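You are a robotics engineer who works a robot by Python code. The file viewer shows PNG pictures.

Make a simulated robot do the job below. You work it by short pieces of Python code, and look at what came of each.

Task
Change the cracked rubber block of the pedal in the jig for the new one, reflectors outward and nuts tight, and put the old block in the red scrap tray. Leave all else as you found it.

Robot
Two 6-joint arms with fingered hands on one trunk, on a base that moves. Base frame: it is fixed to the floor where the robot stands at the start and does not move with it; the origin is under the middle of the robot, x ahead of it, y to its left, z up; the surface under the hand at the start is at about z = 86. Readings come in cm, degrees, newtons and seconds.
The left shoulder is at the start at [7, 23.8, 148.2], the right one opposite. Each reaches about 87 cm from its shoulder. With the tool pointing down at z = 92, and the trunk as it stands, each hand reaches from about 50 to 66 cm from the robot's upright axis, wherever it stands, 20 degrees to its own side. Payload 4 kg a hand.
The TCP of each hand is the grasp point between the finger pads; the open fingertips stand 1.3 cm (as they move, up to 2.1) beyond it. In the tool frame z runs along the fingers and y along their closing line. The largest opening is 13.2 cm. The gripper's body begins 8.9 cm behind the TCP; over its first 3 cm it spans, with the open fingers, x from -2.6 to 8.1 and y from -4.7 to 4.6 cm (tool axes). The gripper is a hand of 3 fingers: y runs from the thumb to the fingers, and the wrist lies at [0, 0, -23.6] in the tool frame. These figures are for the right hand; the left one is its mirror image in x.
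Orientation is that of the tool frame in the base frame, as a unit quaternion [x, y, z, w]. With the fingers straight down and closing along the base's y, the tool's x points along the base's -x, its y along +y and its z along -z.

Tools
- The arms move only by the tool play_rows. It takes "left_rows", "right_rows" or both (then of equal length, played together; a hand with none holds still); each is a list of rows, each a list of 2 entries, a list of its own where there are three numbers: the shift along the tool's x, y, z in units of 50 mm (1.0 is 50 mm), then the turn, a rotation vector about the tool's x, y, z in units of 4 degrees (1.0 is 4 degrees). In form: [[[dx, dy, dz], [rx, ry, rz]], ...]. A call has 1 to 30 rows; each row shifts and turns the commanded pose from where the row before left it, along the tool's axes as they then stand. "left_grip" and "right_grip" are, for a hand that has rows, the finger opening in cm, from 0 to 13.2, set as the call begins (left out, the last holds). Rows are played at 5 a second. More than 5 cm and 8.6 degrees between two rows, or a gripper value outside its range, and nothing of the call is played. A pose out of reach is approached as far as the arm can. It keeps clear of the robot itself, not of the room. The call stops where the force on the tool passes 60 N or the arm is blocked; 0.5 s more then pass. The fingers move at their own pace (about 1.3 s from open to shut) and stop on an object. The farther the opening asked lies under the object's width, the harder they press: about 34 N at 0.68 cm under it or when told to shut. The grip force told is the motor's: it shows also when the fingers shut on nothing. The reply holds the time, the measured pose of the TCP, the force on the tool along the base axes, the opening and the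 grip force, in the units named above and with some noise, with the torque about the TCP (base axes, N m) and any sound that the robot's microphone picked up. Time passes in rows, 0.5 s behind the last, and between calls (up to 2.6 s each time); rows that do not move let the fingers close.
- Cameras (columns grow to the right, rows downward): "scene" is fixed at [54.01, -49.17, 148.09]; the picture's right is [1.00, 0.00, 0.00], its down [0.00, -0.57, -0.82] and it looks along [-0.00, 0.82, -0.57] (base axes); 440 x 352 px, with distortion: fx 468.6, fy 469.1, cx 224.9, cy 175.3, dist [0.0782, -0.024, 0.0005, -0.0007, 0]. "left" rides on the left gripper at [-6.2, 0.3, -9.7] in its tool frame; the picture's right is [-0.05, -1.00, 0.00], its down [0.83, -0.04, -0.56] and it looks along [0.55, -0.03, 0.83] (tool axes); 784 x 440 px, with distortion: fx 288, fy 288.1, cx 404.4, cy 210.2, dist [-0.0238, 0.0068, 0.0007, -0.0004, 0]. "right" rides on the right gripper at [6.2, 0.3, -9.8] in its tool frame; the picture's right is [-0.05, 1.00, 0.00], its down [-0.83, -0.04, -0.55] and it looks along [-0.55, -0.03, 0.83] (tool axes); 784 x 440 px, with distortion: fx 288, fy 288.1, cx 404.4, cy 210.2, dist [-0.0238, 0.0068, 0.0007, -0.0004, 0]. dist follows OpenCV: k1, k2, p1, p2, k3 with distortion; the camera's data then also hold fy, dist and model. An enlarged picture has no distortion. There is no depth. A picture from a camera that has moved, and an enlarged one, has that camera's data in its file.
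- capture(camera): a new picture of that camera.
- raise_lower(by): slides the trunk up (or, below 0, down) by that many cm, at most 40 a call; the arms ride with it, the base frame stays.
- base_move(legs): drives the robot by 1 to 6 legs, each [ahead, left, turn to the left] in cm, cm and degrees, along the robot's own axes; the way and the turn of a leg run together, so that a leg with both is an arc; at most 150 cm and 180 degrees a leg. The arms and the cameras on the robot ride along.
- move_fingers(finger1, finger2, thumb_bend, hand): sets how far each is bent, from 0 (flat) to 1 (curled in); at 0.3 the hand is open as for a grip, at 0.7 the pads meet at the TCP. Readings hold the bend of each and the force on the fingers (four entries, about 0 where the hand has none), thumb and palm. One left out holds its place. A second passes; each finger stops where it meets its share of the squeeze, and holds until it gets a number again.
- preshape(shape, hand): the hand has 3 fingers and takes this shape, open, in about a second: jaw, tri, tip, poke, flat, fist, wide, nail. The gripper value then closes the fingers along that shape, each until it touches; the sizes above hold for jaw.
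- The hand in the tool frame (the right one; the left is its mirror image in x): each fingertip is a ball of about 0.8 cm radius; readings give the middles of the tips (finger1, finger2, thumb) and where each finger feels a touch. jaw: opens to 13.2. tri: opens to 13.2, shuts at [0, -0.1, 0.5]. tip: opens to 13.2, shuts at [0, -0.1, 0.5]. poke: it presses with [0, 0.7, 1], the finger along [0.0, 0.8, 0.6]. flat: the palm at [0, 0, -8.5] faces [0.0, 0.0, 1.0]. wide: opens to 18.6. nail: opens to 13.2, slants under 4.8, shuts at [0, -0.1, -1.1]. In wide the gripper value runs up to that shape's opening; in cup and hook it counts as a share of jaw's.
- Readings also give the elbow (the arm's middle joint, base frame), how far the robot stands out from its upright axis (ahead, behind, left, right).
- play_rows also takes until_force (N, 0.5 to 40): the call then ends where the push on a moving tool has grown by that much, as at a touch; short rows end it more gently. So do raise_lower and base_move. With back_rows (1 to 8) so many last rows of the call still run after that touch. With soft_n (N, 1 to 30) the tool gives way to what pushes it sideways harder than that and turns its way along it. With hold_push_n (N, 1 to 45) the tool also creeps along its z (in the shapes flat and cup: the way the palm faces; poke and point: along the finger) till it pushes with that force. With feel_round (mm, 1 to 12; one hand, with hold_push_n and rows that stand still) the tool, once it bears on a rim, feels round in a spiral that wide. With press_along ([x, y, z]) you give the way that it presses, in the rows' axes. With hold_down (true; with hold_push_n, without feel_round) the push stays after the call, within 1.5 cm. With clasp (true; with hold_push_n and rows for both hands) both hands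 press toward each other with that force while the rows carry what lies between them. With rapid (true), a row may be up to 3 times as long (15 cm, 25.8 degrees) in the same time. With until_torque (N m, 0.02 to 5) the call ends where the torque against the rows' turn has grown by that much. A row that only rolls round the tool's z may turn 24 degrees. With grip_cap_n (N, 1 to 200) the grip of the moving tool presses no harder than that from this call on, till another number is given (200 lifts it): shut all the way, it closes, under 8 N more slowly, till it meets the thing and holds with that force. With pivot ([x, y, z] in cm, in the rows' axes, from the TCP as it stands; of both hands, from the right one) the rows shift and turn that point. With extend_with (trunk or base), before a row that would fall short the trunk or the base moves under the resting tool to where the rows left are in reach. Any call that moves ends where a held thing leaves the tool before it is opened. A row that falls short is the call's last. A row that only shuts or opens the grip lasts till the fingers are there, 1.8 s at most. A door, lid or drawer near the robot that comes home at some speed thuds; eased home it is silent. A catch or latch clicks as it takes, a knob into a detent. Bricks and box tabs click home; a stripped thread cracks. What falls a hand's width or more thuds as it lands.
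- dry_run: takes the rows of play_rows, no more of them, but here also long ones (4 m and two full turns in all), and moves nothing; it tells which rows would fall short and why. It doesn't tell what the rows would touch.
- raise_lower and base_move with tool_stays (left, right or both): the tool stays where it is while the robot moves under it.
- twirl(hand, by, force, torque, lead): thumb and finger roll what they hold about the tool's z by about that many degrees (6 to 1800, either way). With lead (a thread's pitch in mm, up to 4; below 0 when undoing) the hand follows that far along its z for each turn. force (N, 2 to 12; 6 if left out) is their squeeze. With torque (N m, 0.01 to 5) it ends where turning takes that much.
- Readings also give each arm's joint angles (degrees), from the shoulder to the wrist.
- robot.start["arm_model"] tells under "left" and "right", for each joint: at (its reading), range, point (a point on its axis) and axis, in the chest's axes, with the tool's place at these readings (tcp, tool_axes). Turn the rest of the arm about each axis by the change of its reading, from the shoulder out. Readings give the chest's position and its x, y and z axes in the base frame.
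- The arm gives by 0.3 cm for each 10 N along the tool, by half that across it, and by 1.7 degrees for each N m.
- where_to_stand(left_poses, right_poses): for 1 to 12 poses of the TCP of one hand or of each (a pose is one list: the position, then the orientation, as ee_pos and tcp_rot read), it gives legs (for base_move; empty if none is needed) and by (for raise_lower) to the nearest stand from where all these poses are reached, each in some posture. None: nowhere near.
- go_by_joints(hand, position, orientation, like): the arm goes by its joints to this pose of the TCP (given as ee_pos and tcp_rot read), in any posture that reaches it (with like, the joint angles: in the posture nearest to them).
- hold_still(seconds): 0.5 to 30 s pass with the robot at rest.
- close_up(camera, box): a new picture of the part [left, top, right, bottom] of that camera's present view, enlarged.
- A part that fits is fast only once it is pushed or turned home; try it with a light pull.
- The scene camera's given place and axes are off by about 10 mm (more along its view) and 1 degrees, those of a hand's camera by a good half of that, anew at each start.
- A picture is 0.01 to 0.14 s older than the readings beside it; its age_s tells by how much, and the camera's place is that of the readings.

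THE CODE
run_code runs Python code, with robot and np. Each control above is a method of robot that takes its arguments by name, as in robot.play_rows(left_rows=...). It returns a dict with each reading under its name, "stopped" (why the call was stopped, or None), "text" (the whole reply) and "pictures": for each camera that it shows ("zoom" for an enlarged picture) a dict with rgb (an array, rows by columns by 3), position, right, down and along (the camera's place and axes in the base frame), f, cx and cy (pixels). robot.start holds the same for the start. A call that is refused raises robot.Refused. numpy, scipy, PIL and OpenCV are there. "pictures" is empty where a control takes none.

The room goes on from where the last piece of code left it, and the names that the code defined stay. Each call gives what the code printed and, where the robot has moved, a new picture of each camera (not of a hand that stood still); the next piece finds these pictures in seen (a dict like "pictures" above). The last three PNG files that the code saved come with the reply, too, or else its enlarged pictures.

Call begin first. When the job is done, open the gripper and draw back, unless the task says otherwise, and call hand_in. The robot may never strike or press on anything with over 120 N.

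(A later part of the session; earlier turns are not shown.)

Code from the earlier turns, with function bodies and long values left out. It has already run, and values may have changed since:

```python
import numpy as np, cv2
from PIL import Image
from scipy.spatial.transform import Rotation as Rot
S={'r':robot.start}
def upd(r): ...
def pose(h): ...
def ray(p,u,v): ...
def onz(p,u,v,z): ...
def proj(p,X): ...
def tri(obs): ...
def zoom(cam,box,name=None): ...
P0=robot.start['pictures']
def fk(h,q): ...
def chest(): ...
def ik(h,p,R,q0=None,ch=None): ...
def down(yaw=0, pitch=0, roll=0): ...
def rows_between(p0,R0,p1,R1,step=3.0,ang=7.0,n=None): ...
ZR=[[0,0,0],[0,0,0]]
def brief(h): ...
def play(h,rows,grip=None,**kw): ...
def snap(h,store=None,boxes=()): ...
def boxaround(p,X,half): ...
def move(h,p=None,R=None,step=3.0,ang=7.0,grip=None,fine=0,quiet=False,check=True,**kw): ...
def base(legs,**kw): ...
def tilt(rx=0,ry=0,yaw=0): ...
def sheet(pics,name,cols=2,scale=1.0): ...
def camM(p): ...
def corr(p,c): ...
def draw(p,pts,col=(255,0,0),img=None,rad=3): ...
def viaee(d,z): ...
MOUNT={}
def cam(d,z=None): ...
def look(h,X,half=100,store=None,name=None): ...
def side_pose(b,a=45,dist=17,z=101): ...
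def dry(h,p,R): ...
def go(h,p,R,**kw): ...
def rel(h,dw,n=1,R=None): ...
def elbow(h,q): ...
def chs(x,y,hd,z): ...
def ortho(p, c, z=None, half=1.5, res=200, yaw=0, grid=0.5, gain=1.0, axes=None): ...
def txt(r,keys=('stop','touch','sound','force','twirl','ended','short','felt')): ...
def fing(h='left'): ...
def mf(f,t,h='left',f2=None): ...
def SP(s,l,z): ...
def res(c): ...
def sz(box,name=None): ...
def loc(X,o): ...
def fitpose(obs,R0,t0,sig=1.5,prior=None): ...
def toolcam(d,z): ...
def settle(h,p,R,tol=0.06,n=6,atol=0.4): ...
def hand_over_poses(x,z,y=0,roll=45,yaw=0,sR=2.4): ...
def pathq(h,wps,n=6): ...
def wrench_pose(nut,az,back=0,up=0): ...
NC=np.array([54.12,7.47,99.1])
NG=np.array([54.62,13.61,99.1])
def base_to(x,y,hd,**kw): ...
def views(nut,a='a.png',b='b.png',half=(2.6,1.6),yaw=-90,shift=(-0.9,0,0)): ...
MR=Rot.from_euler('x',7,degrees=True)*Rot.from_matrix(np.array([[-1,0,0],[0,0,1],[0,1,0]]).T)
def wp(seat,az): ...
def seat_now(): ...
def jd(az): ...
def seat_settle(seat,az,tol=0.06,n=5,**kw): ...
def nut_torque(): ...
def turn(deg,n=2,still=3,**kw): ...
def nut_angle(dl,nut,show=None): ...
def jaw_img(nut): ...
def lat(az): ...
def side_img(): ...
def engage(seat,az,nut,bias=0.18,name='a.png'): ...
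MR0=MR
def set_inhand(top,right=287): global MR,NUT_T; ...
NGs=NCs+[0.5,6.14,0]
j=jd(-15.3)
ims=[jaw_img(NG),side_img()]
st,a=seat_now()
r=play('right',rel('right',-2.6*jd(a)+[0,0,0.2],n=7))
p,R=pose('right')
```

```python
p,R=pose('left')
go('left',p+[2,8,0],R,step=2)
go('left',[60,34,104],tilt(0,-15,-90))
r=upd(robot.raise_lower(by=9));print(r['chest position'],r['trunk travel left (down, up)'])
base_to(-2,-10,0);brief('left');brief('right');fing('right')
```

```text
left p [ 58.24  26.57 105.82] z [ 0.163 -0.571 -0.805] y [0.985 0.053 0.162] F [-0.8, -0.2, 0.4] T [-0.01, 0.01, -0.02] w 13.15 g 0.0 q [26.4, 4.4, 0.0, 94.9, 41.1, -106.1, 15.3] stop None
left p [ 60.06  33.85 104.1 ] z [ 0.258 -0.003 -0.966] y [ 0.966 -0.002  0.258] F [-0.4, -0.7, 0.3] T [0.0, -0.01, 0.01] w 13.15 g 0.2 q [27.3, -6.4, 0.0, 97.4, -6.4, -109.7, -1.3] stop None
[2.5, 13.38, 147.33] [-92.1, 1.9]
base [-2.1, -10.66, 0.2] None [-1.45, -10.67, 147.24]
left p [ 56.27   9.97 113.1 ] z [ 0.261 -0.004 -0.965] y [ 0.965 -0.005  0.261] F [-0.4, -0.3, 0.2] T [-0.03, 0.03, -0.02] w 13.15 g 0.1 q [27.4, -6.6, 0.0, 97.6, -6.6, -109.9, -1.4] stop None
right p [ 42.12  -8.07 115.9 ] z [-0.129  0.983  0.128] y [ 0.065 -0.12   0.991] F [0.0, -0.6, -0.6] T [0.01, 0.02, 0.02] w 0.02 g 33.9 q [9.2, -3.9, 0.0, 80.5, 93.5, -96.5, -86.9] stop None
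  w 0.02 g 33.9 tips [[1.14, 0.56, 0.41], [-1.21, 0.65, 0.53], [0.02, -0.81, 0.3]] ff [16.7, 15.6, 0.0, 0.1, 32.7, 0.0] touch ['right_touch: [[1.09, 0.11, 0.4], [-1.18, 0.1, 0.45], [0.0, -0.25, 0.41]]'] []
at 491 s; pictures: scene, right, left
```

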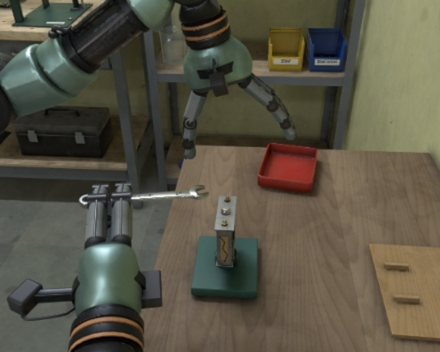

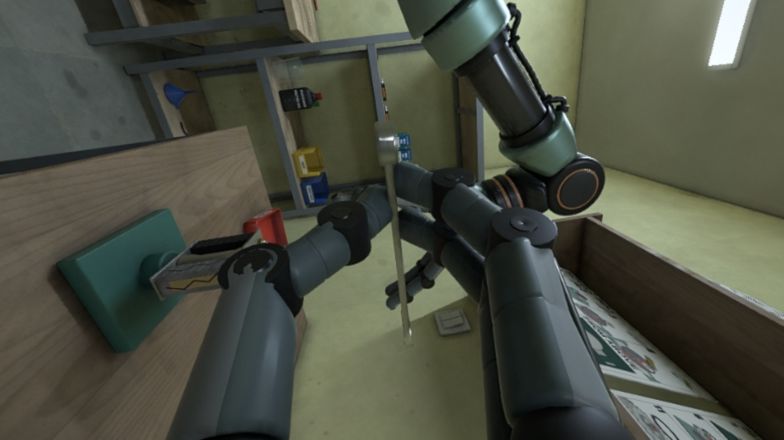

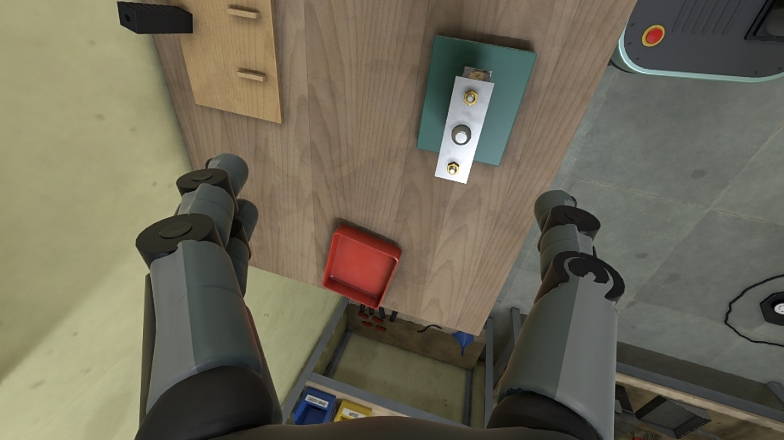

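```python
def cam_at(h,p,R,z):
    o,M=MOUNT[h];q=dict(z);q['position']=np.array(p)+R.apply(o);q['right'],q['down'],q['along']=(R*M).as_matrix().T;return q
best=None
for az in (8,15):
  for roll in (-7,-12):
    R=Rot.from_euler('z',az,degrees=True)*Rot.from_euler('x',roll,degrees=True)*MR0;p=np.array([42,-8,101.0])
    q,e=ik('right',p,R);c=cam_at('right',p,R,P0['right']);print(az,roll,q.round(0),round(e,2),c['position'].round(1),proj(c,[NC,NG]).round(0).tolist())
SIDE=(np.array([42,-8,101.0]),Rot.from_euler('z',12,degrees=True)*Rot.from_euler('x',-9,degrees=True)*MR0)
go('right',*SIDE,step=2)
go('left',[54.3,8,106],down(-94.7))
r=upd(robot.preshape(shape='nail',hand='left'))
r=play('left',[ZR]*3,grip=2.6,grip_cap_n=5);fing()
go('left',[54.15,7.5,101.5],down(-94.7),step=1.5,fine=1);fing()
def rview(X,half=66,name=None):
    d=snap('right');c=cam(d);u,v=proj(c,X)[0]
    z=zoom('right',[u-half,v-half*0.56,u+half,v+half*0.56]);d['z'].append(z)
    im=np.ascontiguousarray(np.rot90(z['rgb'],1))
    if name: Image.fromarray(im).save(name)
    return im
rview(NC+[0,0,1],70,'a.png')
d=look('left',NC,80,None,'b.png')
```

```text
8 -7 [  19.   -3.    0.   43.   85.  -95. -118.] 0.0 [ 37.2 -18.5 101.3] [[393.0, 248.0], [395.0, 225.0]]
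8 -12 [  16.   -3.    0.   52.   80.  -93. -112.] 0.0 [ 37.2 -18.5 102.1] [[404.0, 247.0], [409.0, 224.0]]
15 -7 [  30.   -3.    0.   26.   80.  -99. -124.] 0.0 [ 38.5 -19.  101.3] [[394.0, 271.0], [396.0, 249.0]]
15 -12 [  24.   -3.    0.   40.   77.  -98. -117.] 0.0 [ 38.5 -19.  102.1] [[404.0, 270.0], [409.0, 248.0]]
right p [ 41.89  -8.07 101.04] z [-0.208  0.978 -0.034] y [-0.006  0.033  0.999] F [-0.2, -0.9, 0.3] T [0.03, 0.02, -0.01] w 0.02 g 33.9 q [20.7, -3.0, 0.0, 43.5, 81.1, -97.5, -116.3] stop None
left p [ 54.26   7.98 106.13] z [-0.004  0.004 -1.   ] y [ 0.997 -0.083 -0.004] F [1.1, 0.1, 0.1] T [-0.01, 0.0, 0.01] w 13.15 g 0.0 q [30.1, -8.1, 0.0, 80.8, -7.7, -111.1, -3.6] stop None
  w 2.58 g 0.0 tips [[-1.32, 2.09, -1.08], [1.21, 2.07, -1.09], [0.0, -2.21, -1.23]] ff [0.1, 0.0, 0.0, 0.0, 0.0, 0.1] touch [] []
left p [ 54.04   7.58 101.72] z [-0.001  0.004 -1.   ] y [ 0.997 -0.081 -0.002] F [-0.7, 0.4, -0.1] T [-0.03, 0.01, -0.03] w 2.57 g 0.0 q [27.7, -8.3, 0.0, 76.3, -7.8, -104.0, -2.9] stop None
  w 2.57 g 0.0 tips [[-1.32, 2.09, -1.08], [1.17, 2.12, -1.06], [0.0, -2.21, -1.23]] ff [0.1, 0.0, 0.1, 0.0, 0.1, 0.0] touch [] []
at 501 s; pictures: scene, right, left, a.png, b.png
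```

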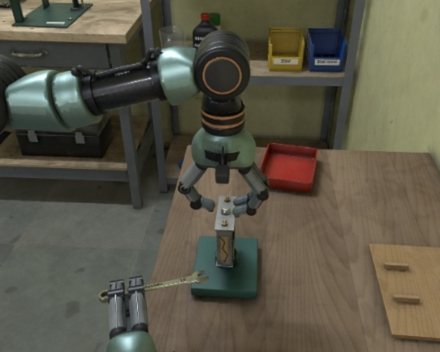

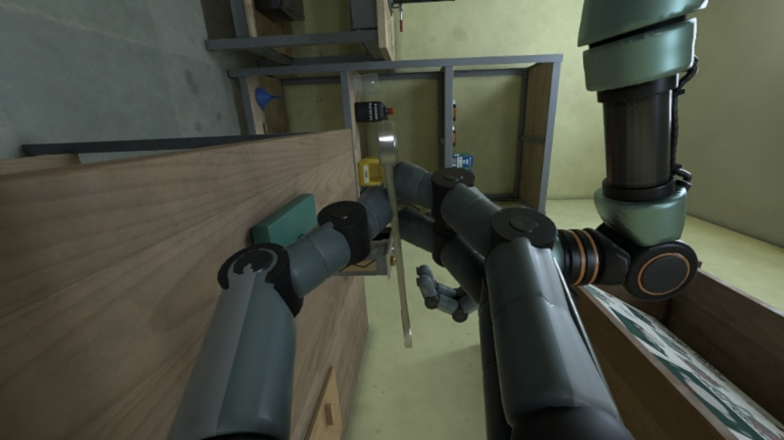

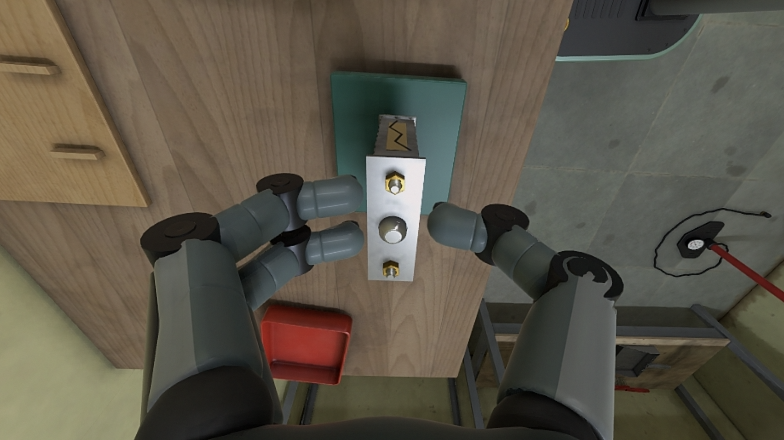

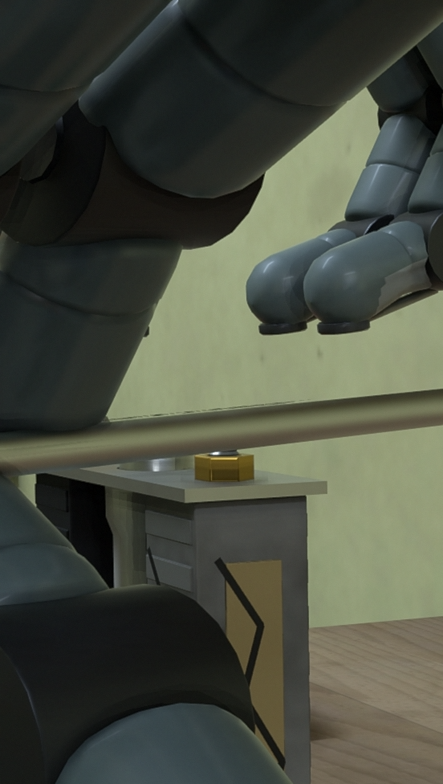

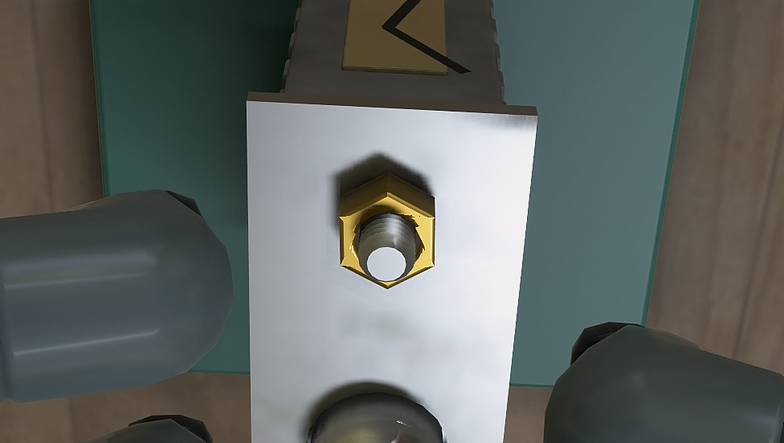

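```python
SIDE=(np.array([45,-14,100.5]),Rot.from_euler('z',-25,degrees=True)*Rot.from_euler('x',-12,degrees=True)*MR0)
go('right',*SIDE,step=2)
rview(NC+[0,0,1],70,'a.png')
r=upd(robot.twirl(hand='left',by=60,force=3))
txt(r);brief('left');fing();print(r['time_s'])
rview(NC+[0,0,1],70,'b.png')
```

```text
right p [ 44.98 -14.12 100.72] z [ 0.422  0.902 -0.089] y [0.039 0.08  0.996] F [-0.9, -0.6, -0.2] T [-0.03, 0.03, 0.01] w 0.01 g 34.8 q [-4.6, 1.9, 0.0, 77.3, 94.5, -64.7, -106.8] stop None
  | left_mean force: [0.0, 0.06, -0.03]
  | right_mean force: [-0.02, 0.08, -0.47]
  | right_touch: [[1.07, 0.17, 0.36], [-1.23, 0.14, 0.37], [-0.06, -0.26, 0.38]]
  | fingers rolled: 0.0
  | strokes: 0
left p [ 54.04   7.58 101.71] z [-0.001  0.004 -1.   ] y [ 0.997 -0.081 -0.002] F [0.0, 0.1, 0.5] T [0.02, -0.02, 0.03] w 0.01 g 2.6 q [27.9, -8.3, 0.0, 76.0, -7.8, -103.9, -2.9] stop the jaws are shut, and hold nothing
  w 0.01 g 2.6 tips [[-1.22, 0.29, -1.05], [1.25, 0.27, -1.08], [-0.06, -0.72, -1.19]] ff [0.1, 0.0, 0.1, 0.0, 0.0, 0.1] touch [] []
506.2
at 507 s; pictures: scene, right, left, a.png, b.png
```

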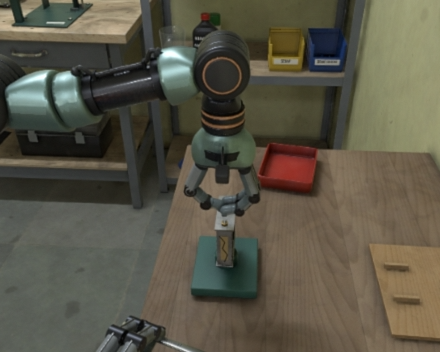

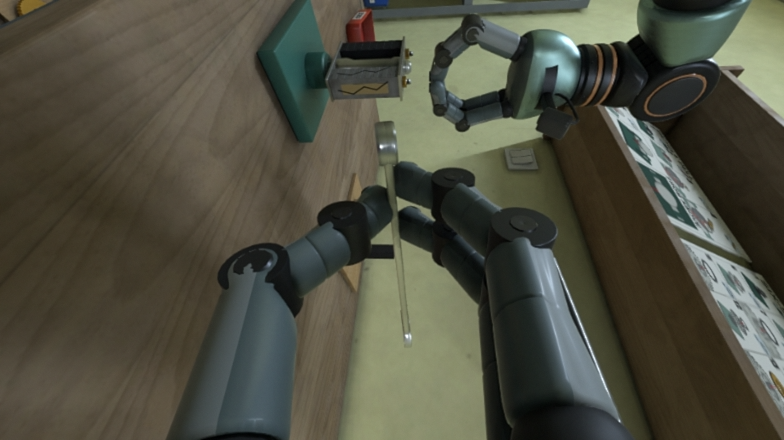

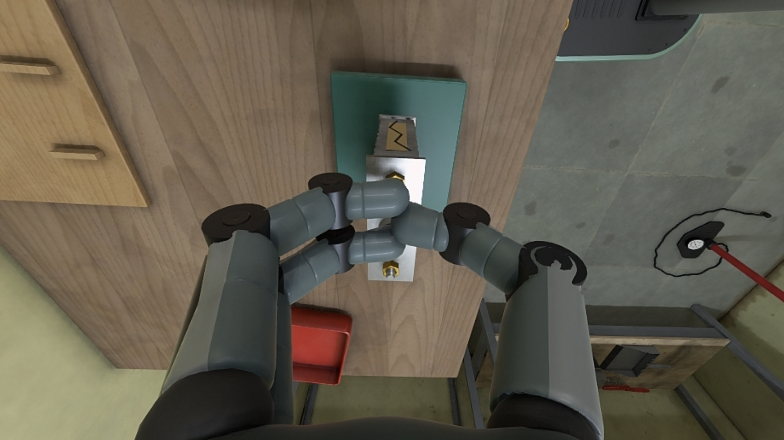

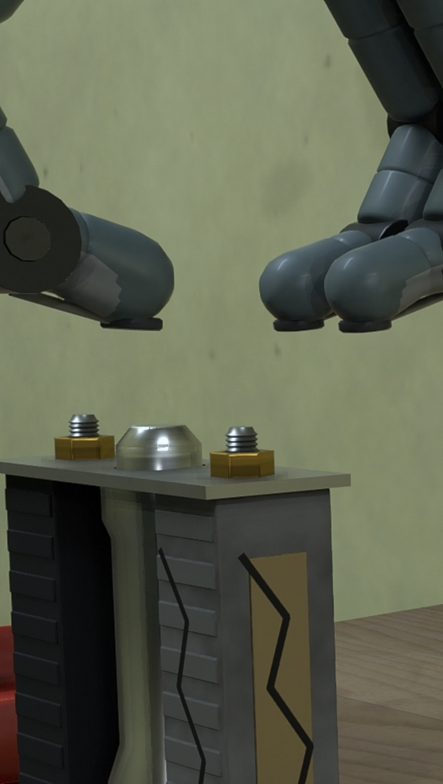

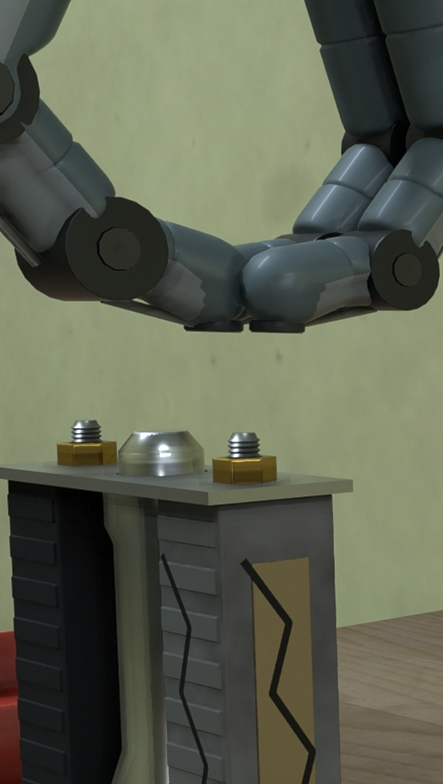

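```python
print(onz(cam(d,0),385,264,99.73),onz(cam(d,0),388,240,99.36))
r=play('left',[ZR]*3,grip=1.8);fing()
RN=down(-94.7)
NUTC=onz(cam(d,0),388,240,99.36)
NT=np.array([0.6,-0.05,0.0])
pc=np.r_[NUTC[:2],99.9]-RN.apply(NT)
go('left',pc,RN,step=1);settle('left',pc,RN,0.08)
r=play('left',rel('left',[0,0,-1.6],n=16),until_force=1.5);brief('left');fing()
d=look('left',NC,66,None,'b.png');rview(NC+[0,0,1],66,'a.png');fing();brief('left')
```

```text
[54.17738487  7.6029563  99.73      ] [54.14798401  7.525243   99.36      ]
  w 1.69 g 0.2 tips [[-1.24, 1.64, -0.99], [1.18, 1.73, -0.97], [0.01, -1.75, -1.16]] ff [0.0, 0.0, 0.0, 0.0, 0.0, 0.0] touch [] []
left p [54.19  6.81 99.78] z [-0.    -0.003 -1.   ] y [ 0.997 -0.081  0.   ] F [0.1, 0.9, -0.2] T [0.02, 0.0, -0.03] w 1.69 g 0.2 q [27.7, -8.6, 0.0, 72.7, -7.5, -100.5, -2.2] stop None
left p [54.17  6.8  99.88] z [-0.004  0.002 -1.   ] y [ 0.996 -0.086 -0.004] F [1.1, 0.6, -0.2] T [0.03, -0.01, 0.0] w 1.69 g 0.1 q [27.8, -8.7, 0.0, 72.6, -7.9, -100.6, -2.6] stop None
STOPPED stopped in row 13 (left hand): the force on the tool changed by as much as was asked; the commanded pose now lies on the row's line, as far along as the tool got
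left p [54.28  6.93 98.58] z [-0.003  0.003 -1.   ] y [ 0.997 -0.083 -0.003] F [0.1, 0.5, -0.4] T [0.01, 0.02, 0.0] w 1.84 g 0.1 q [27.8, -8.5, 0.0, 70.7, -7.7, -98.7, -2.3] stop stopped in row 13 (left hand): the force on the tool changed by as much as was asked; the commanded pose now lies on the row's line, as far along as the tool got
  w 1.84 g 0.1 tips [[-1.24, 1.64, -0.99], [1.12, 1.7, -1.12], [0.01, -1.75, -1.16]] ff [0.0, 0.2, 0.0, 0.0, 0.0, 0.0] touch [] []
  w 1.85 g 0.0 tips [[-1.24, 1.64, -0.99], [1.12, 1.7, -1.12], [0.01, -1.75, -1.16]] ff [0.3, 0.2, 0.0, 0.0, 0.0, 0.0] touch [] []
left p [54.15  6.81 98.74] z [-0.003  0.    -1.   ] y [ 0.996 -0.086 -0.003] F [0.4, 0.2, -0.4] T [-0.01, 0.02, -0.02] w 1.85 g 0.0 q [27.6, -8.5, 0.0, 71.0, -7.7, -98.7, -2.4] stop None
at 516 s; pictures: scene, left, b.png, a.png
```

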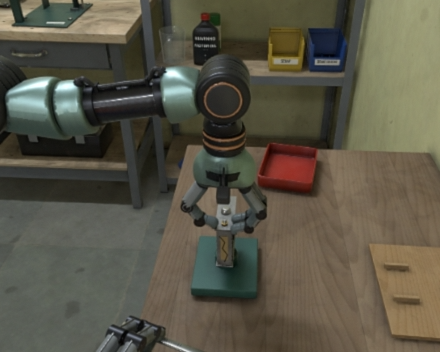

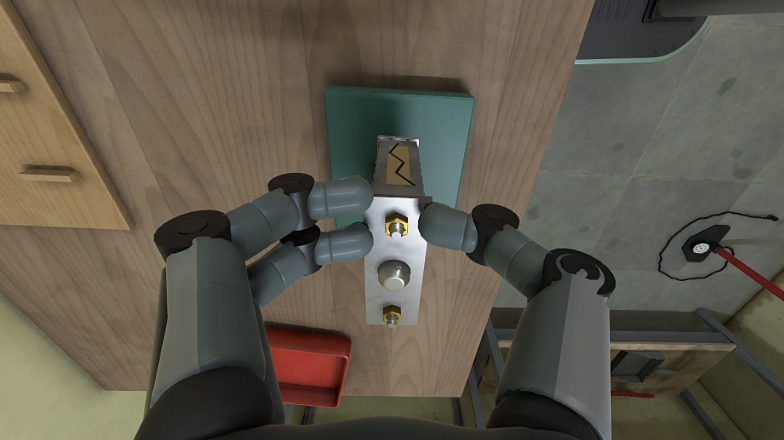

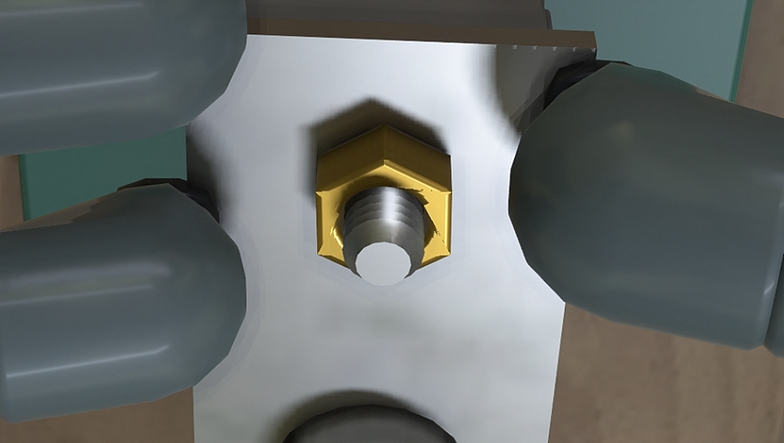

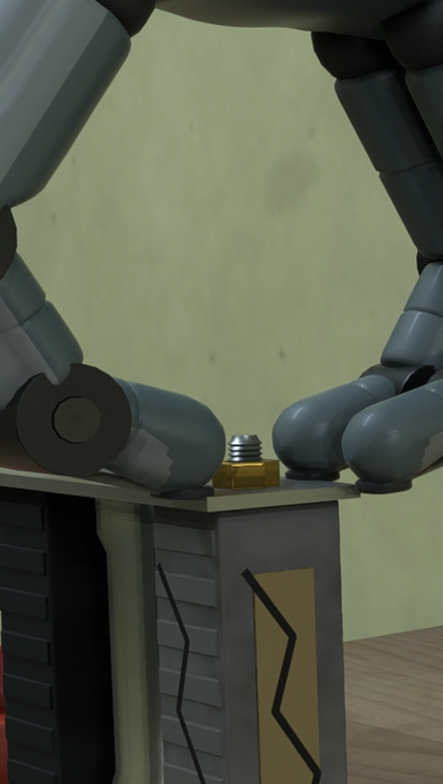

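```python
import inspect
x=rview(NUTC,66,'a.png')
y=look('left',NUTC,100,name='b.png')
z=sz([196,190,256,238],'c.png')
print(type(x),type(y),type(z))
```

```text
<class 'numpy.ndarray'> <class 'dict'> <class 'dict'>
at 517 s; pictures: scene, a.png, b.png, c.png
```

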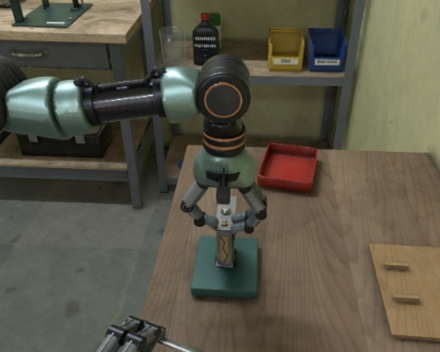

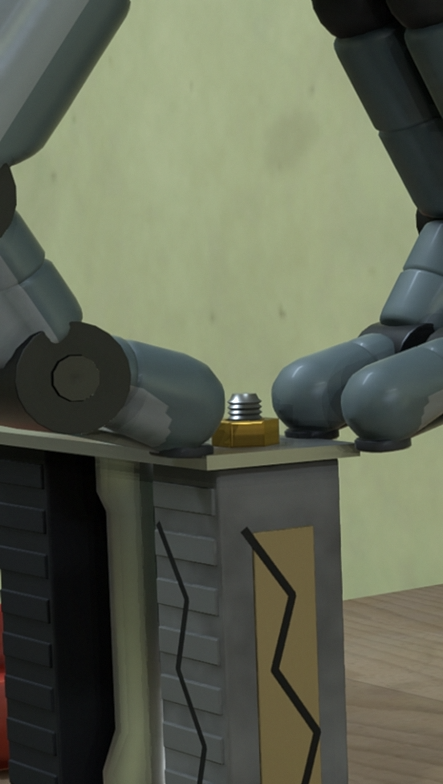

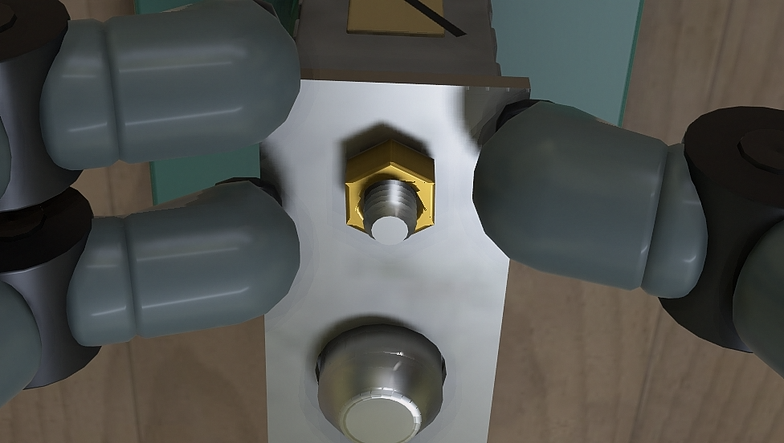

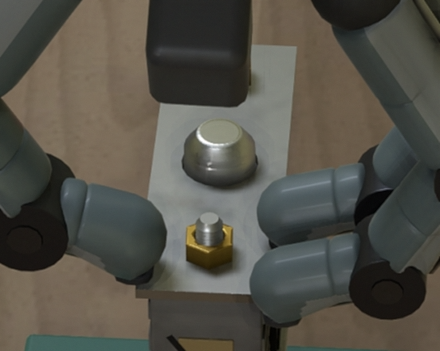

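```python
import time
p,R=pose('left')
r=play('left',rel('left',[0,0,0.17],1)+[ZR],None)
print(brief('left'))
r=play('left',[ZR,ZR,ZR,ZR],0,grip_cap_n=4)
print(brief('left')); print(fing('left'))
print({k:v for k,v in r.items() if k.startswith('left') and 'joint' not in k})
x=rview(NUTC,40,'a.png')
y=look('left',NUTC,100,name='b.png')
z=sz([196,190,256,238],'c.png')
```

```text
left p [54.16  6.89 98.98] z [ 0.     0.003 -1.   ] y [ 0.997 -0.083 -0.   ] F [0.4, 0.5, -0.1] T [-0.02, -0.01, 0.0] w 1.85 g 0.0 q [27.7, -8.5, 0.0, 71.3, -7.8, -99.1, -2.4] stop None
None
left p [54.07  6.83 99.01] z [ 0.     0.003 -1.   ] y [ 0.997 -0.083 -0.   ] F [0.4, -0.1, 2.6] T [0.03, 0.01, 0.03] w 0.14 g 4.0 q [27.7, -8.5, 0.0, 71.3, -7.8, -99.1, -2.4] stop None
None
  w 0.14 g 4.0 tips [[-1.2, 0.5, -1.08], [1.19, 0.92, -0.99], [0.02, -1.2, -1.22]] ff [0.0, 3.9, 0.0, 0.1, 3.5, 0.0] touch ['left_touch: [-, [0.7, 0.36, -0.28], [0.54, -0.59, -0.3]]'] []
None
{'left_ee_pos': [54.07, 6.83, 99.01], 'left_tcp_rot': [0.736, 0.677, 0.001, -0.001], 'left_contact_force': [0.4, -0.1, 2.6], 'left_mean force': [0.21, -0.04, 0.65], 'left_wrist_torque': [0.03, 0.01, 0.03], 'left_width': 0.14, 'left_grip_force': 4.0, 'left_shape': 'nail', 'left_bend': [0.76, 0.74, 0.88], 'left_finger forces': [0.0, 3.9, 0.0, 0.1, 3.5, 0.0], 'left_fingertips': [[-1.2, 0.5, -1.08], [1.19, 0.92, -0.99], [0.02, -1.2, -1.22]], 'left_touch': [None, [0.7, 0.36, -0.28], [0.54, -0.59, -0.3]], 'left_elbow': [22.4, 8.43, 120.68]}
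at 521 s; pictures: scene, left, a.png, b.png, c.png
```

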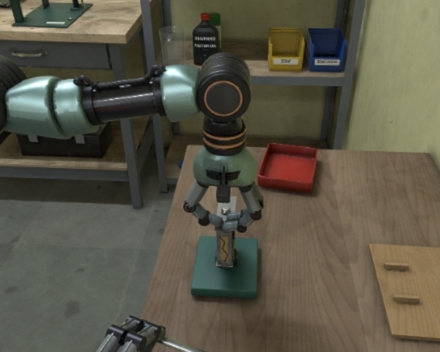

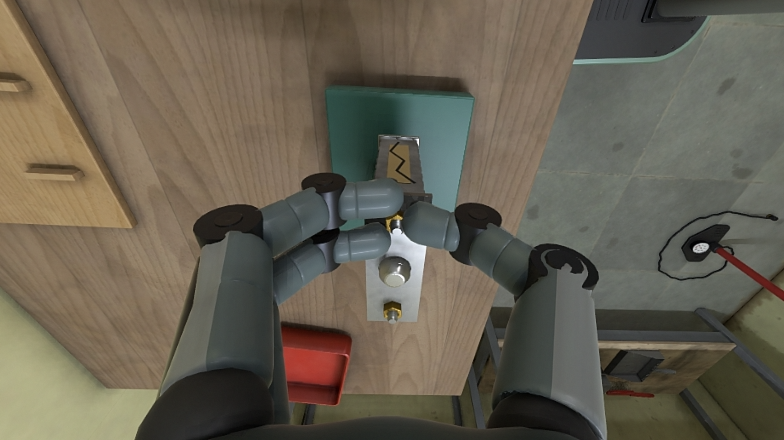

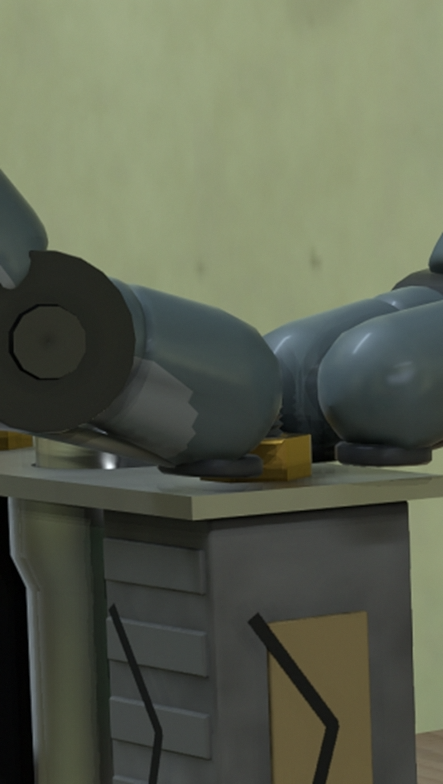

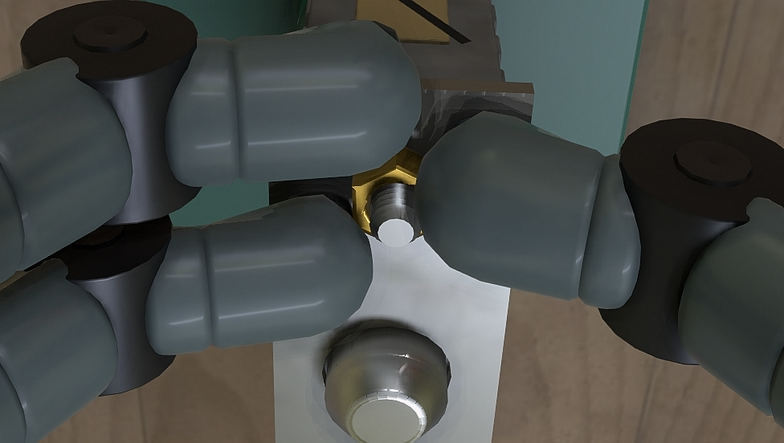

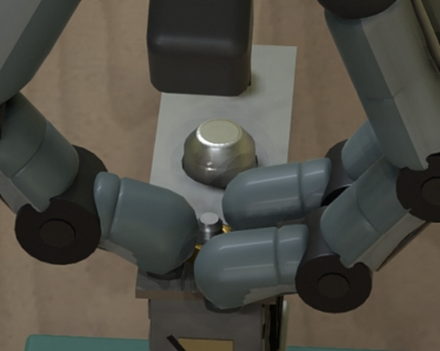

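```python
NT=np.array([0.61,-0.11,0])
def yaw_of(h='left'):
    p,R=pose(h); x=R.apply([1,0,0]); return (np.degrees(np.arctan2(x[1],x[0]))-180+180)%360-180
def nutpos(h='left'):
    p,R=pose(h); return p+R.apply(NT)
def short(h='left'):
    r=S['r']
    return 'nut %s yaw %.1f F %s T %s w %.2f ff %s touch %s stop %s'%(np.round(nutpos(h),2),yaw_of(h),r.get(h+'_mean force',r[h+'_contact_force']),r[h+'_wrist_torque'],r[h+'_width'],[r[h+'_finger forces'][i] for i in (0,1,4)],r.get(h+'_touch'),r['stopped'])
print(short())
r=play('left',[[[0,0,0],[0,0,-35/4/5]]]*5+[ZR,ZR],None,pivot=list(NT))
print(short())
x=rview(NUTC,40,'a.png')
y=look('left',NUTC,100,name='b.png')
z=sz([196,190,256,238],'c.png')
```

```text
nut [54.01  7.45 99.  ] yaw -94.8 F [0.28, 0.05, 1.59] T [0.02, -0.03, 0.01] w 0.14 ff [0.1, 4.0, 3.5] touch [None, [0.62, 0.41, -0.31], [0.45, -0.53, -0.31]] stop None
nut [54.1   7.54 99.02] yaw -60.1 F [0.67, -1.31, 0.18] T [0.0, -0.04, 0.01] w 0.06 ff [0.0, 2.8, 4.0] touch [None, [0.85, 0.45, -0.33], [0.49, -0.66, -0.32]] stop None
at 524 s; pictures: scene, left, a.png, b.png, c.png
```

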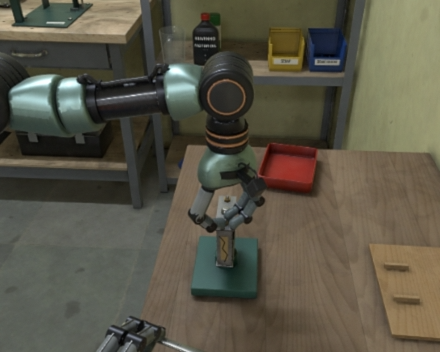

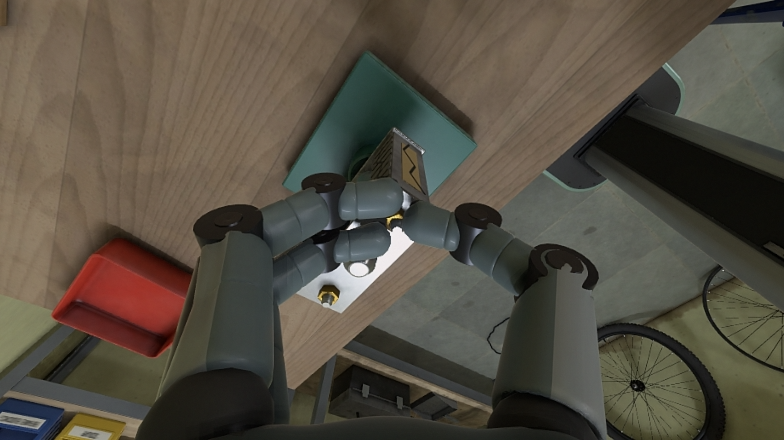

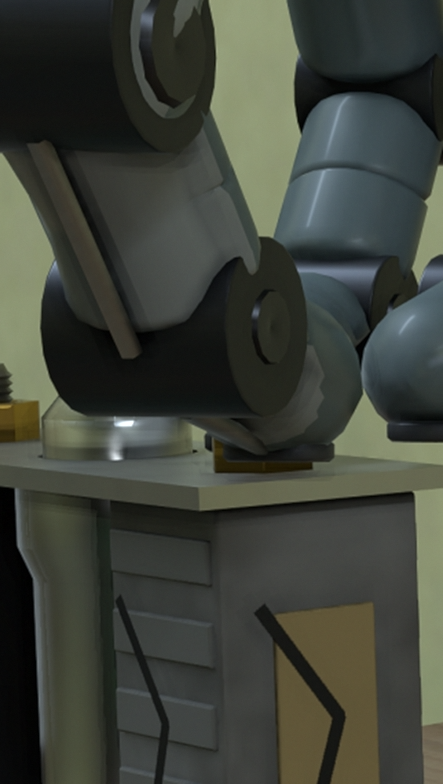

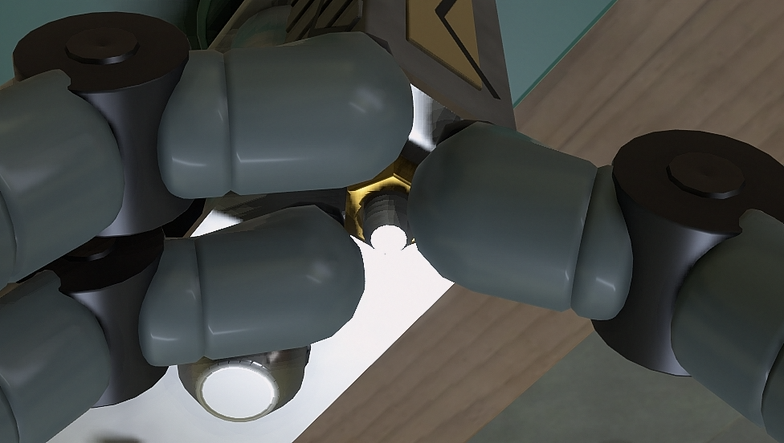

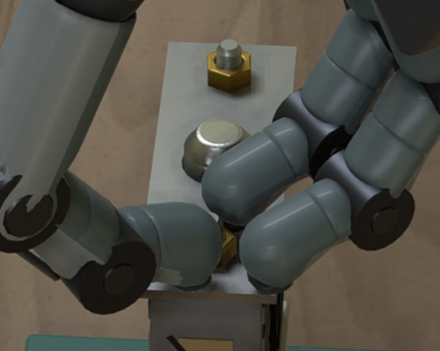

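```python
def roll_rows(deg,dz=0,per=8.0):
    n=max(1,int(np.ceil(abs(deg)/per)))
    return [[[0,0,-dz/5/n],[0,0,-deg/4/n]]]*n
def stroke(deg=60,lead=0.1,op=1.1,cap=4,per=20,verbose=True,back=None):
    back=deg if back is None else back
    r=play('left',[ZR]+roll_rows(-back,0,per)+[ZR],op,pivot=list(NT),grip_cap_n=cap)
    a=short()
    if r['stopped']: print('STOP back',a); return False
    r=play('left',[ZR,ZR]+roll_rows(deg,lead*deg/360,per)+[ZR],0,pivot=list(NT),grip_cap_n=cap)
    if verbose: print(' O',a[:75],'\n C',short())
    if r['stopped']: return False
    return True
t0=time.time()
try:
    stroke(per=20)
except robot.Refused as e:
    print('refused',e)
print(time.time()-t0,S['r']['time_s'])
x=rview(NUTC,40,'a.png')
y=look('left',NUTC,100,name='b.png')
```

```text
refused row 2 steps farther than a row can; nothing moved
0.20286273956298828 524.1
at 525 s; pictures: scene, a.png, b.png
```

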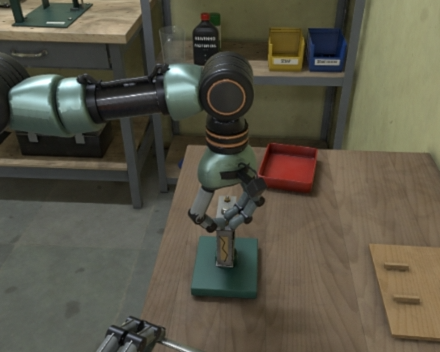

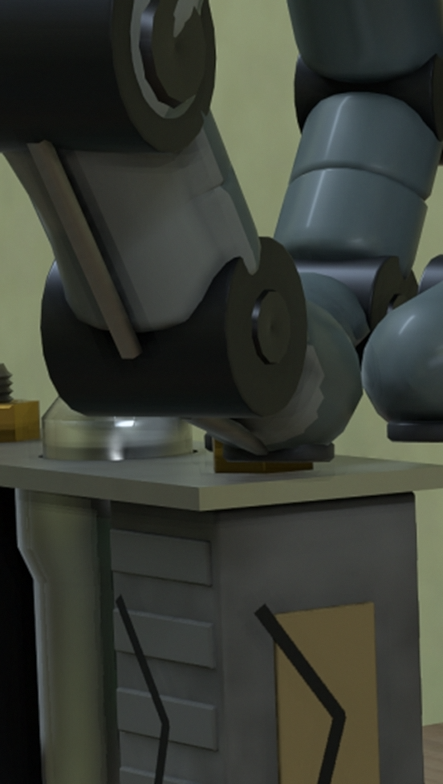

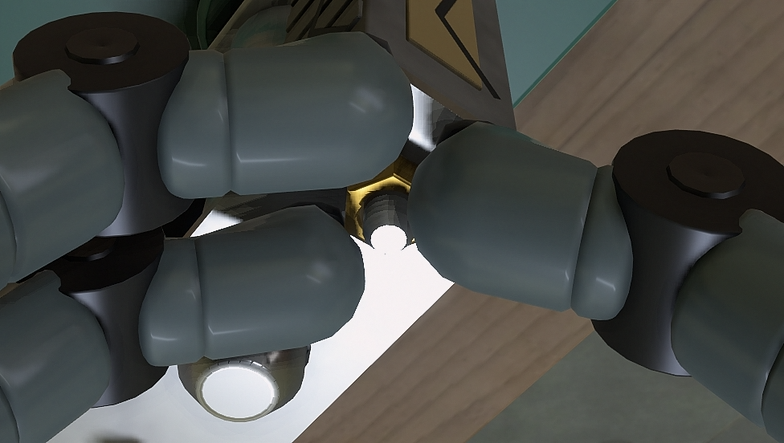

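```python
t0=time.time()
r=play('left',[ZR,ZR],1.1,grip_cap_n=4)
print(short()); print(fing('left'))
y1=look('left',NUTC,60)
r=play('left',roll_rows(-60)+[ZR],None,pivot=list(NT))
print(short())
y2=look('left',NUTC,60)
r=play('left',[ZR,ZR],0,grip_cap_n=4)
print(short())
y3=look('left',NUTC,60)
r=play('left',roll_rows(60,0.0167)+[ZR],None,pivot=list(NT))
print(short())
y4=look('left',NUTC,60)
print(time.time()-t0,S['r']['time_s'])
sheet([y1,y2,y3,y4],'b.png',2,0.7)
x=rview(NUTC,40,'a.png')
```

```text
nut [54.18  7.59 98.97] yaw -60.0 F [-0.12, -0.7, -0.02] T [-0.03, 0.0, 0.0] w 1.05 ff [0.1, 0.1, 0.0] touch [None, [0.92, 0.35, -0.33], [0.3, -0.62, -0.29]] stop None
  w 1.05 g 0.0 tips [[-1.24, 1.31, -1.08], [1.22, 1.38, -1.09], [0.07, -1.5, -1.09]] ff [0.1, 0.1, 0.0, 0.0, 0.0, 0.0] touch [] []
None
nut [54.16  7.53 98.9 ] yaw -119.8 F [0.04, -0.2, -0.05] T [0.02, 0.01, -0.02] w 1.07 ff [0.0, 0.1, 0.0] touch [None, [0.92, 0.35, -0.33], [0.3, -0.62, -0.29]] stop None
nut [54.15  7.55 98.91] yaw -119.7 F [-0.41, 0.21, 0.2] T [0.0, 0.0, 0.0] w 0.24 ff [0.1, 2.6, 3.3] touch [None, [0.88, 0.43, -0.23], [0.27, -0.66, -0.31]] stop None
nut [54.23  7.5  99.2 ] yaw -59.7 F [-0.61, 0.54, 0.47] T [0.01, 0.0, 0.0] w 0.18 ff [0.1, 2.1, 4.0] touch [None, [0.7, 0.48, -0.37], [0.5, -0.62, -0.3]] stop None
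27.704835414886475 533.8
Traceback (most recent call last):
  File "code105", line 15, in <module>
    sheet([y1,y2,y3,y4],'b.png',2,0.7)
    ~~~~~^^^^^^^^^^^^^^^^^^^^^^^^^^^^^
  File "code8", line 13, in sheet
    ims=[p['rgb'] if isinstance(p,dict) else p for p in pics]
         ~^^^^^^^
KeyError: 'rgb'
at 534 s; pictures: scene, 933_zoom.png, 937_zoom.png, 941_zoom.png
```

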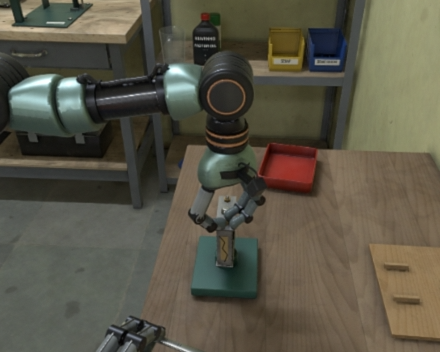

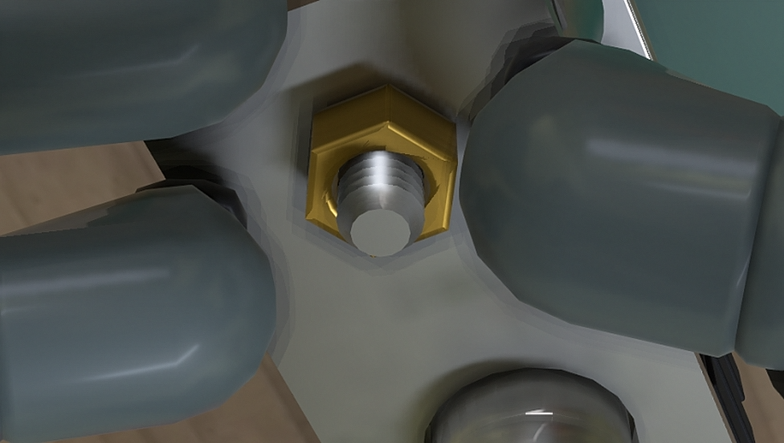

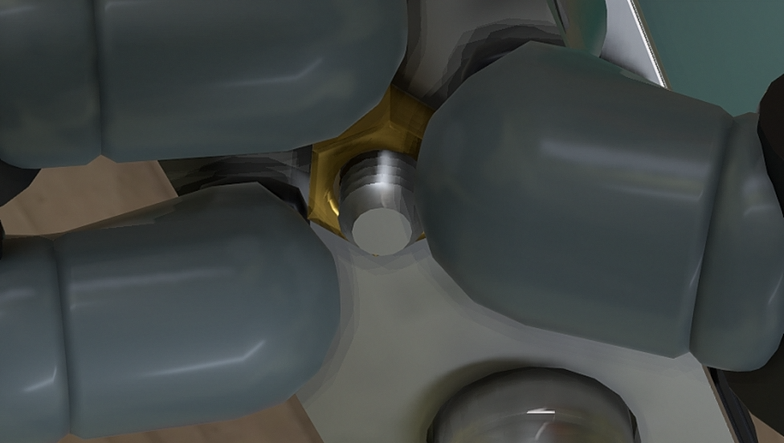

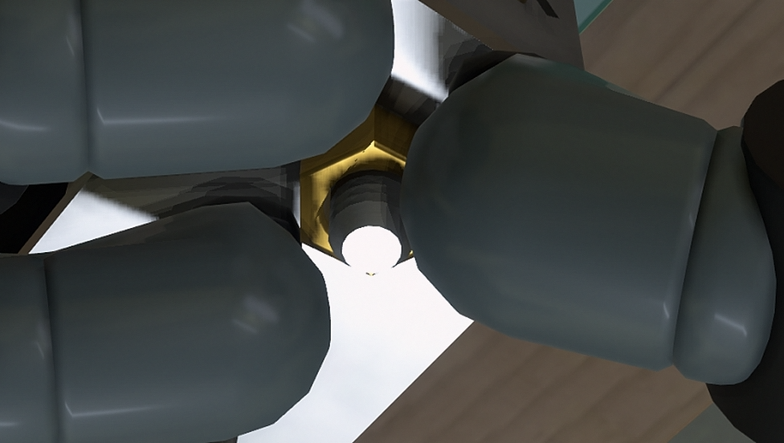

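```python
print(y1.keys())
for i in range(3):
    r=upd(robot.hold_still(seconds=0.5)) if False else play('left',[ZR,ZR],None)
    print(short())
x=rview(NUTC,30,'a.png')
```

```text
dict_keys(['h', 'p', 'R', 'pic', 'q', 'z'])
nut [54.22  7.5  99.19] yaw -59.9 F [-1.96, -0.72, 0.13] T [0.0, 0.04, 0.02] w 0.20 ff [0.0, 2.4, 4.2] touch [None, [0.7, 0.3, -0.45], [0.49, -0.59, -0.34]] stop None
nut [54.22  7.5  99.19] yaw -59.9 F [-1.73, -1.46, 0.11] T [0.04, 0.0, 0.03] w 0.20 ff [0.0, 2.3, 4.1] touch [None, [0.68, 0.37, -0.36], [0.46, -0.53, -0.31]] stop None
nut [54.22  7.5  99.19] yaw -59.9 F [-1.19, -1.11, 0.17] T [0.0, 0.01, -0.01] w 0.20 ff [0.0, 2.4, 4.1] touch [None, [0.71, 0.41, -0.35], [0.49, -0.62, -0.3]] stop None
at 536 s; pictures: scene, a.png
```

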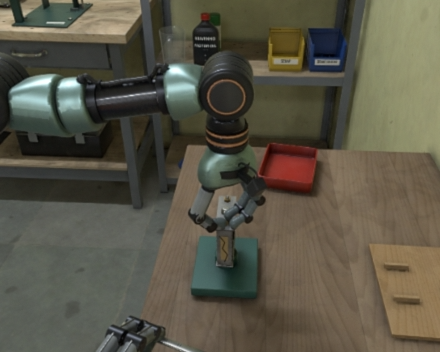

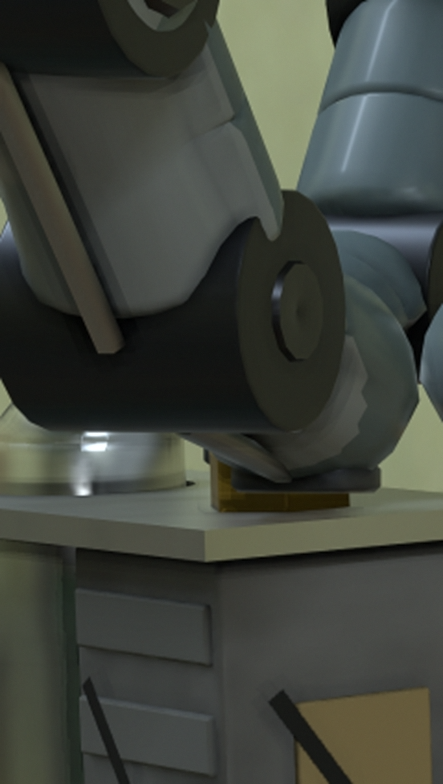

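```python
ST={'turned':125.0,'c':np.array([54.16,7.53]),'z0':98.97}
def wrow(dw,h='left'):
    p,R=pose(h); return [list(R.inv().apply(dw)/5),[0,0,0]]
def stroke(deg=60,op=1.1,cap=4,back=None,verbose=True,zt=None,gain=0.5):
    back=deg if back is None else back
    r=play('left',[ZR]+roll_rows(-back)+[ZR],op,pivot=list(NT),grip_cap_n=cap)
    if r['stopped']: print('STOP back',short()); return False
    n=nutpos(); 
    zt=ST['z0']+ST['turned']/3600 if zt is None else zt
    e=np.r_[ST['c'],zt]-n
    e=np.where(abs(e)>0.08,e*gain,0); e=np.clip(e,-0.12,0.12)
    fo=r['left_contact_force']; ffo=[r['left_finger forces'][i] for i in (0,1,4)]
    r=play('left',[wrow(e),ZR,ZR,ZR]+roll_rows(deg,0.1*deg/360)+[ZR],0,pivot=list(NT),grip_cap_n=cap)
    ST['turned']+=deg
    if verbose: print('%4d open n %s ff %s corr %s | closed n %s w %.2f ff %s F %s'%(ST['turned'],np.round(n,2),ffo,np.round(e,2),np.round(nutpos(),2),r['left_width'],[r['left_finger forces'][i] for i in (0,1,4)],r['left_contact_force']), r['stopped'] or '', r.get('sound',''))
    return not r['stopped']
t0=time.time()
for i in range(10):
    if not stroke(): break
print(time.time()-t0)
r=play('left',[ZR]+roll_rows(-35)+[ZR],1.6,pivot=list(NT))
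x=rview(NUTC,30,'a.png')
y=look('left',NUTC,60,name='b.png')
```

```text
185 open n [54.16  7.64 98.98] ff [0.0, 0.1, 0.0] corr [ 0.   -0.06  0.  ] | closed n [54.09  7.53 99.01] w 0.18 ff [0.0, 3.4, 3.6] F [-0.5, 0.0, 0.2]  
 245 open n [54.11  7.29 99.03] ff [0.0, 0.1, 0.0] corr [0.   0.12 0.  ] | closed n [54.09  7.52 99.06] w 0.19 ff [0.1, 1.9, 4.0] F [-1.7, -1.7, -0.2]  
 305 open n [54.11  7.61 98.95] ff [0.0, 0.0, 0.1] corr [ 0.   -0.04  0.04] | closed n [54.08  7.59 99.01] w 0.15 ff [0.0, 3.1, 3.6] F [-0.3, -1.3, -0.2]  
 365 open n [54.02  7.52 99.11] ff [0.1, 0.1, 0.0] corr [0.07 0.   0.  ] | closed n [53.97  7.43 99.06] w 0.27 ff [0.1, 1.6, 4.4] F [-2.0, -2.3, 0.3]  
 425 open n [54.31  7.54 99.1 ] ff [0.0, 0.0, 0.0] corr [-0.08  0.    0.  ] | closed n [54.05  7.48 98.96] w 0.18 ff [0.0, 3.3, 4.3] F [-0.4, -1.2, 1.8]  
 485 open n [54.05  7.8  99.  ] ff [0.0, 0.0, 0.1] corr [ 0.06 -0.12  0.04] | closed n [54.11  7.58 99.09] w 0.23 ff [0.1, 2.9, 4.2] F [-1.3, 0.3, 2.1]  
 545 open n [54.02  7.53 99.12] ff [0.0, 0.1, 0.0] corr [0.07 0.   0.  ] | closed n [54.15  7.37 99.28] w 0.14 ff [0.0, 3.2, 5.0] F [-1.7, -0.8, 1.6]  
 605 open n [54.29  7.49 99.05] ff [0.0, 0.0, 0.0] corr [-0.06  0.    0.  ] | closed n [54.09  7.54 99.1 ] w 0.21 ff [0.0, 3.0, 3.6] F [-0.2, -0.7, 0.8]  
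 665 open n [54.08  7.46 98.94] ff [0.0, 0.0, 0.1] corr [0.  0.  0.1] | closed n [54.1   7.33 99.14] w 0.18 ff [0.0, 3.9, 3.5] F [1.5, -0.6, 1.0]  
 725 open n [54.01  7.47 99.22] ff [0.1, 0.0, 0.0] corr [0.08 0.   0.  ] | closed n [54.04  7.43 99.25] w 0.26 ff [0.0, 2.6, 3.8] F [-1.1, -1.3, 0.3]  
80.70787072181702
at 601 s; pictures: scene, left, a.png, b.png
```

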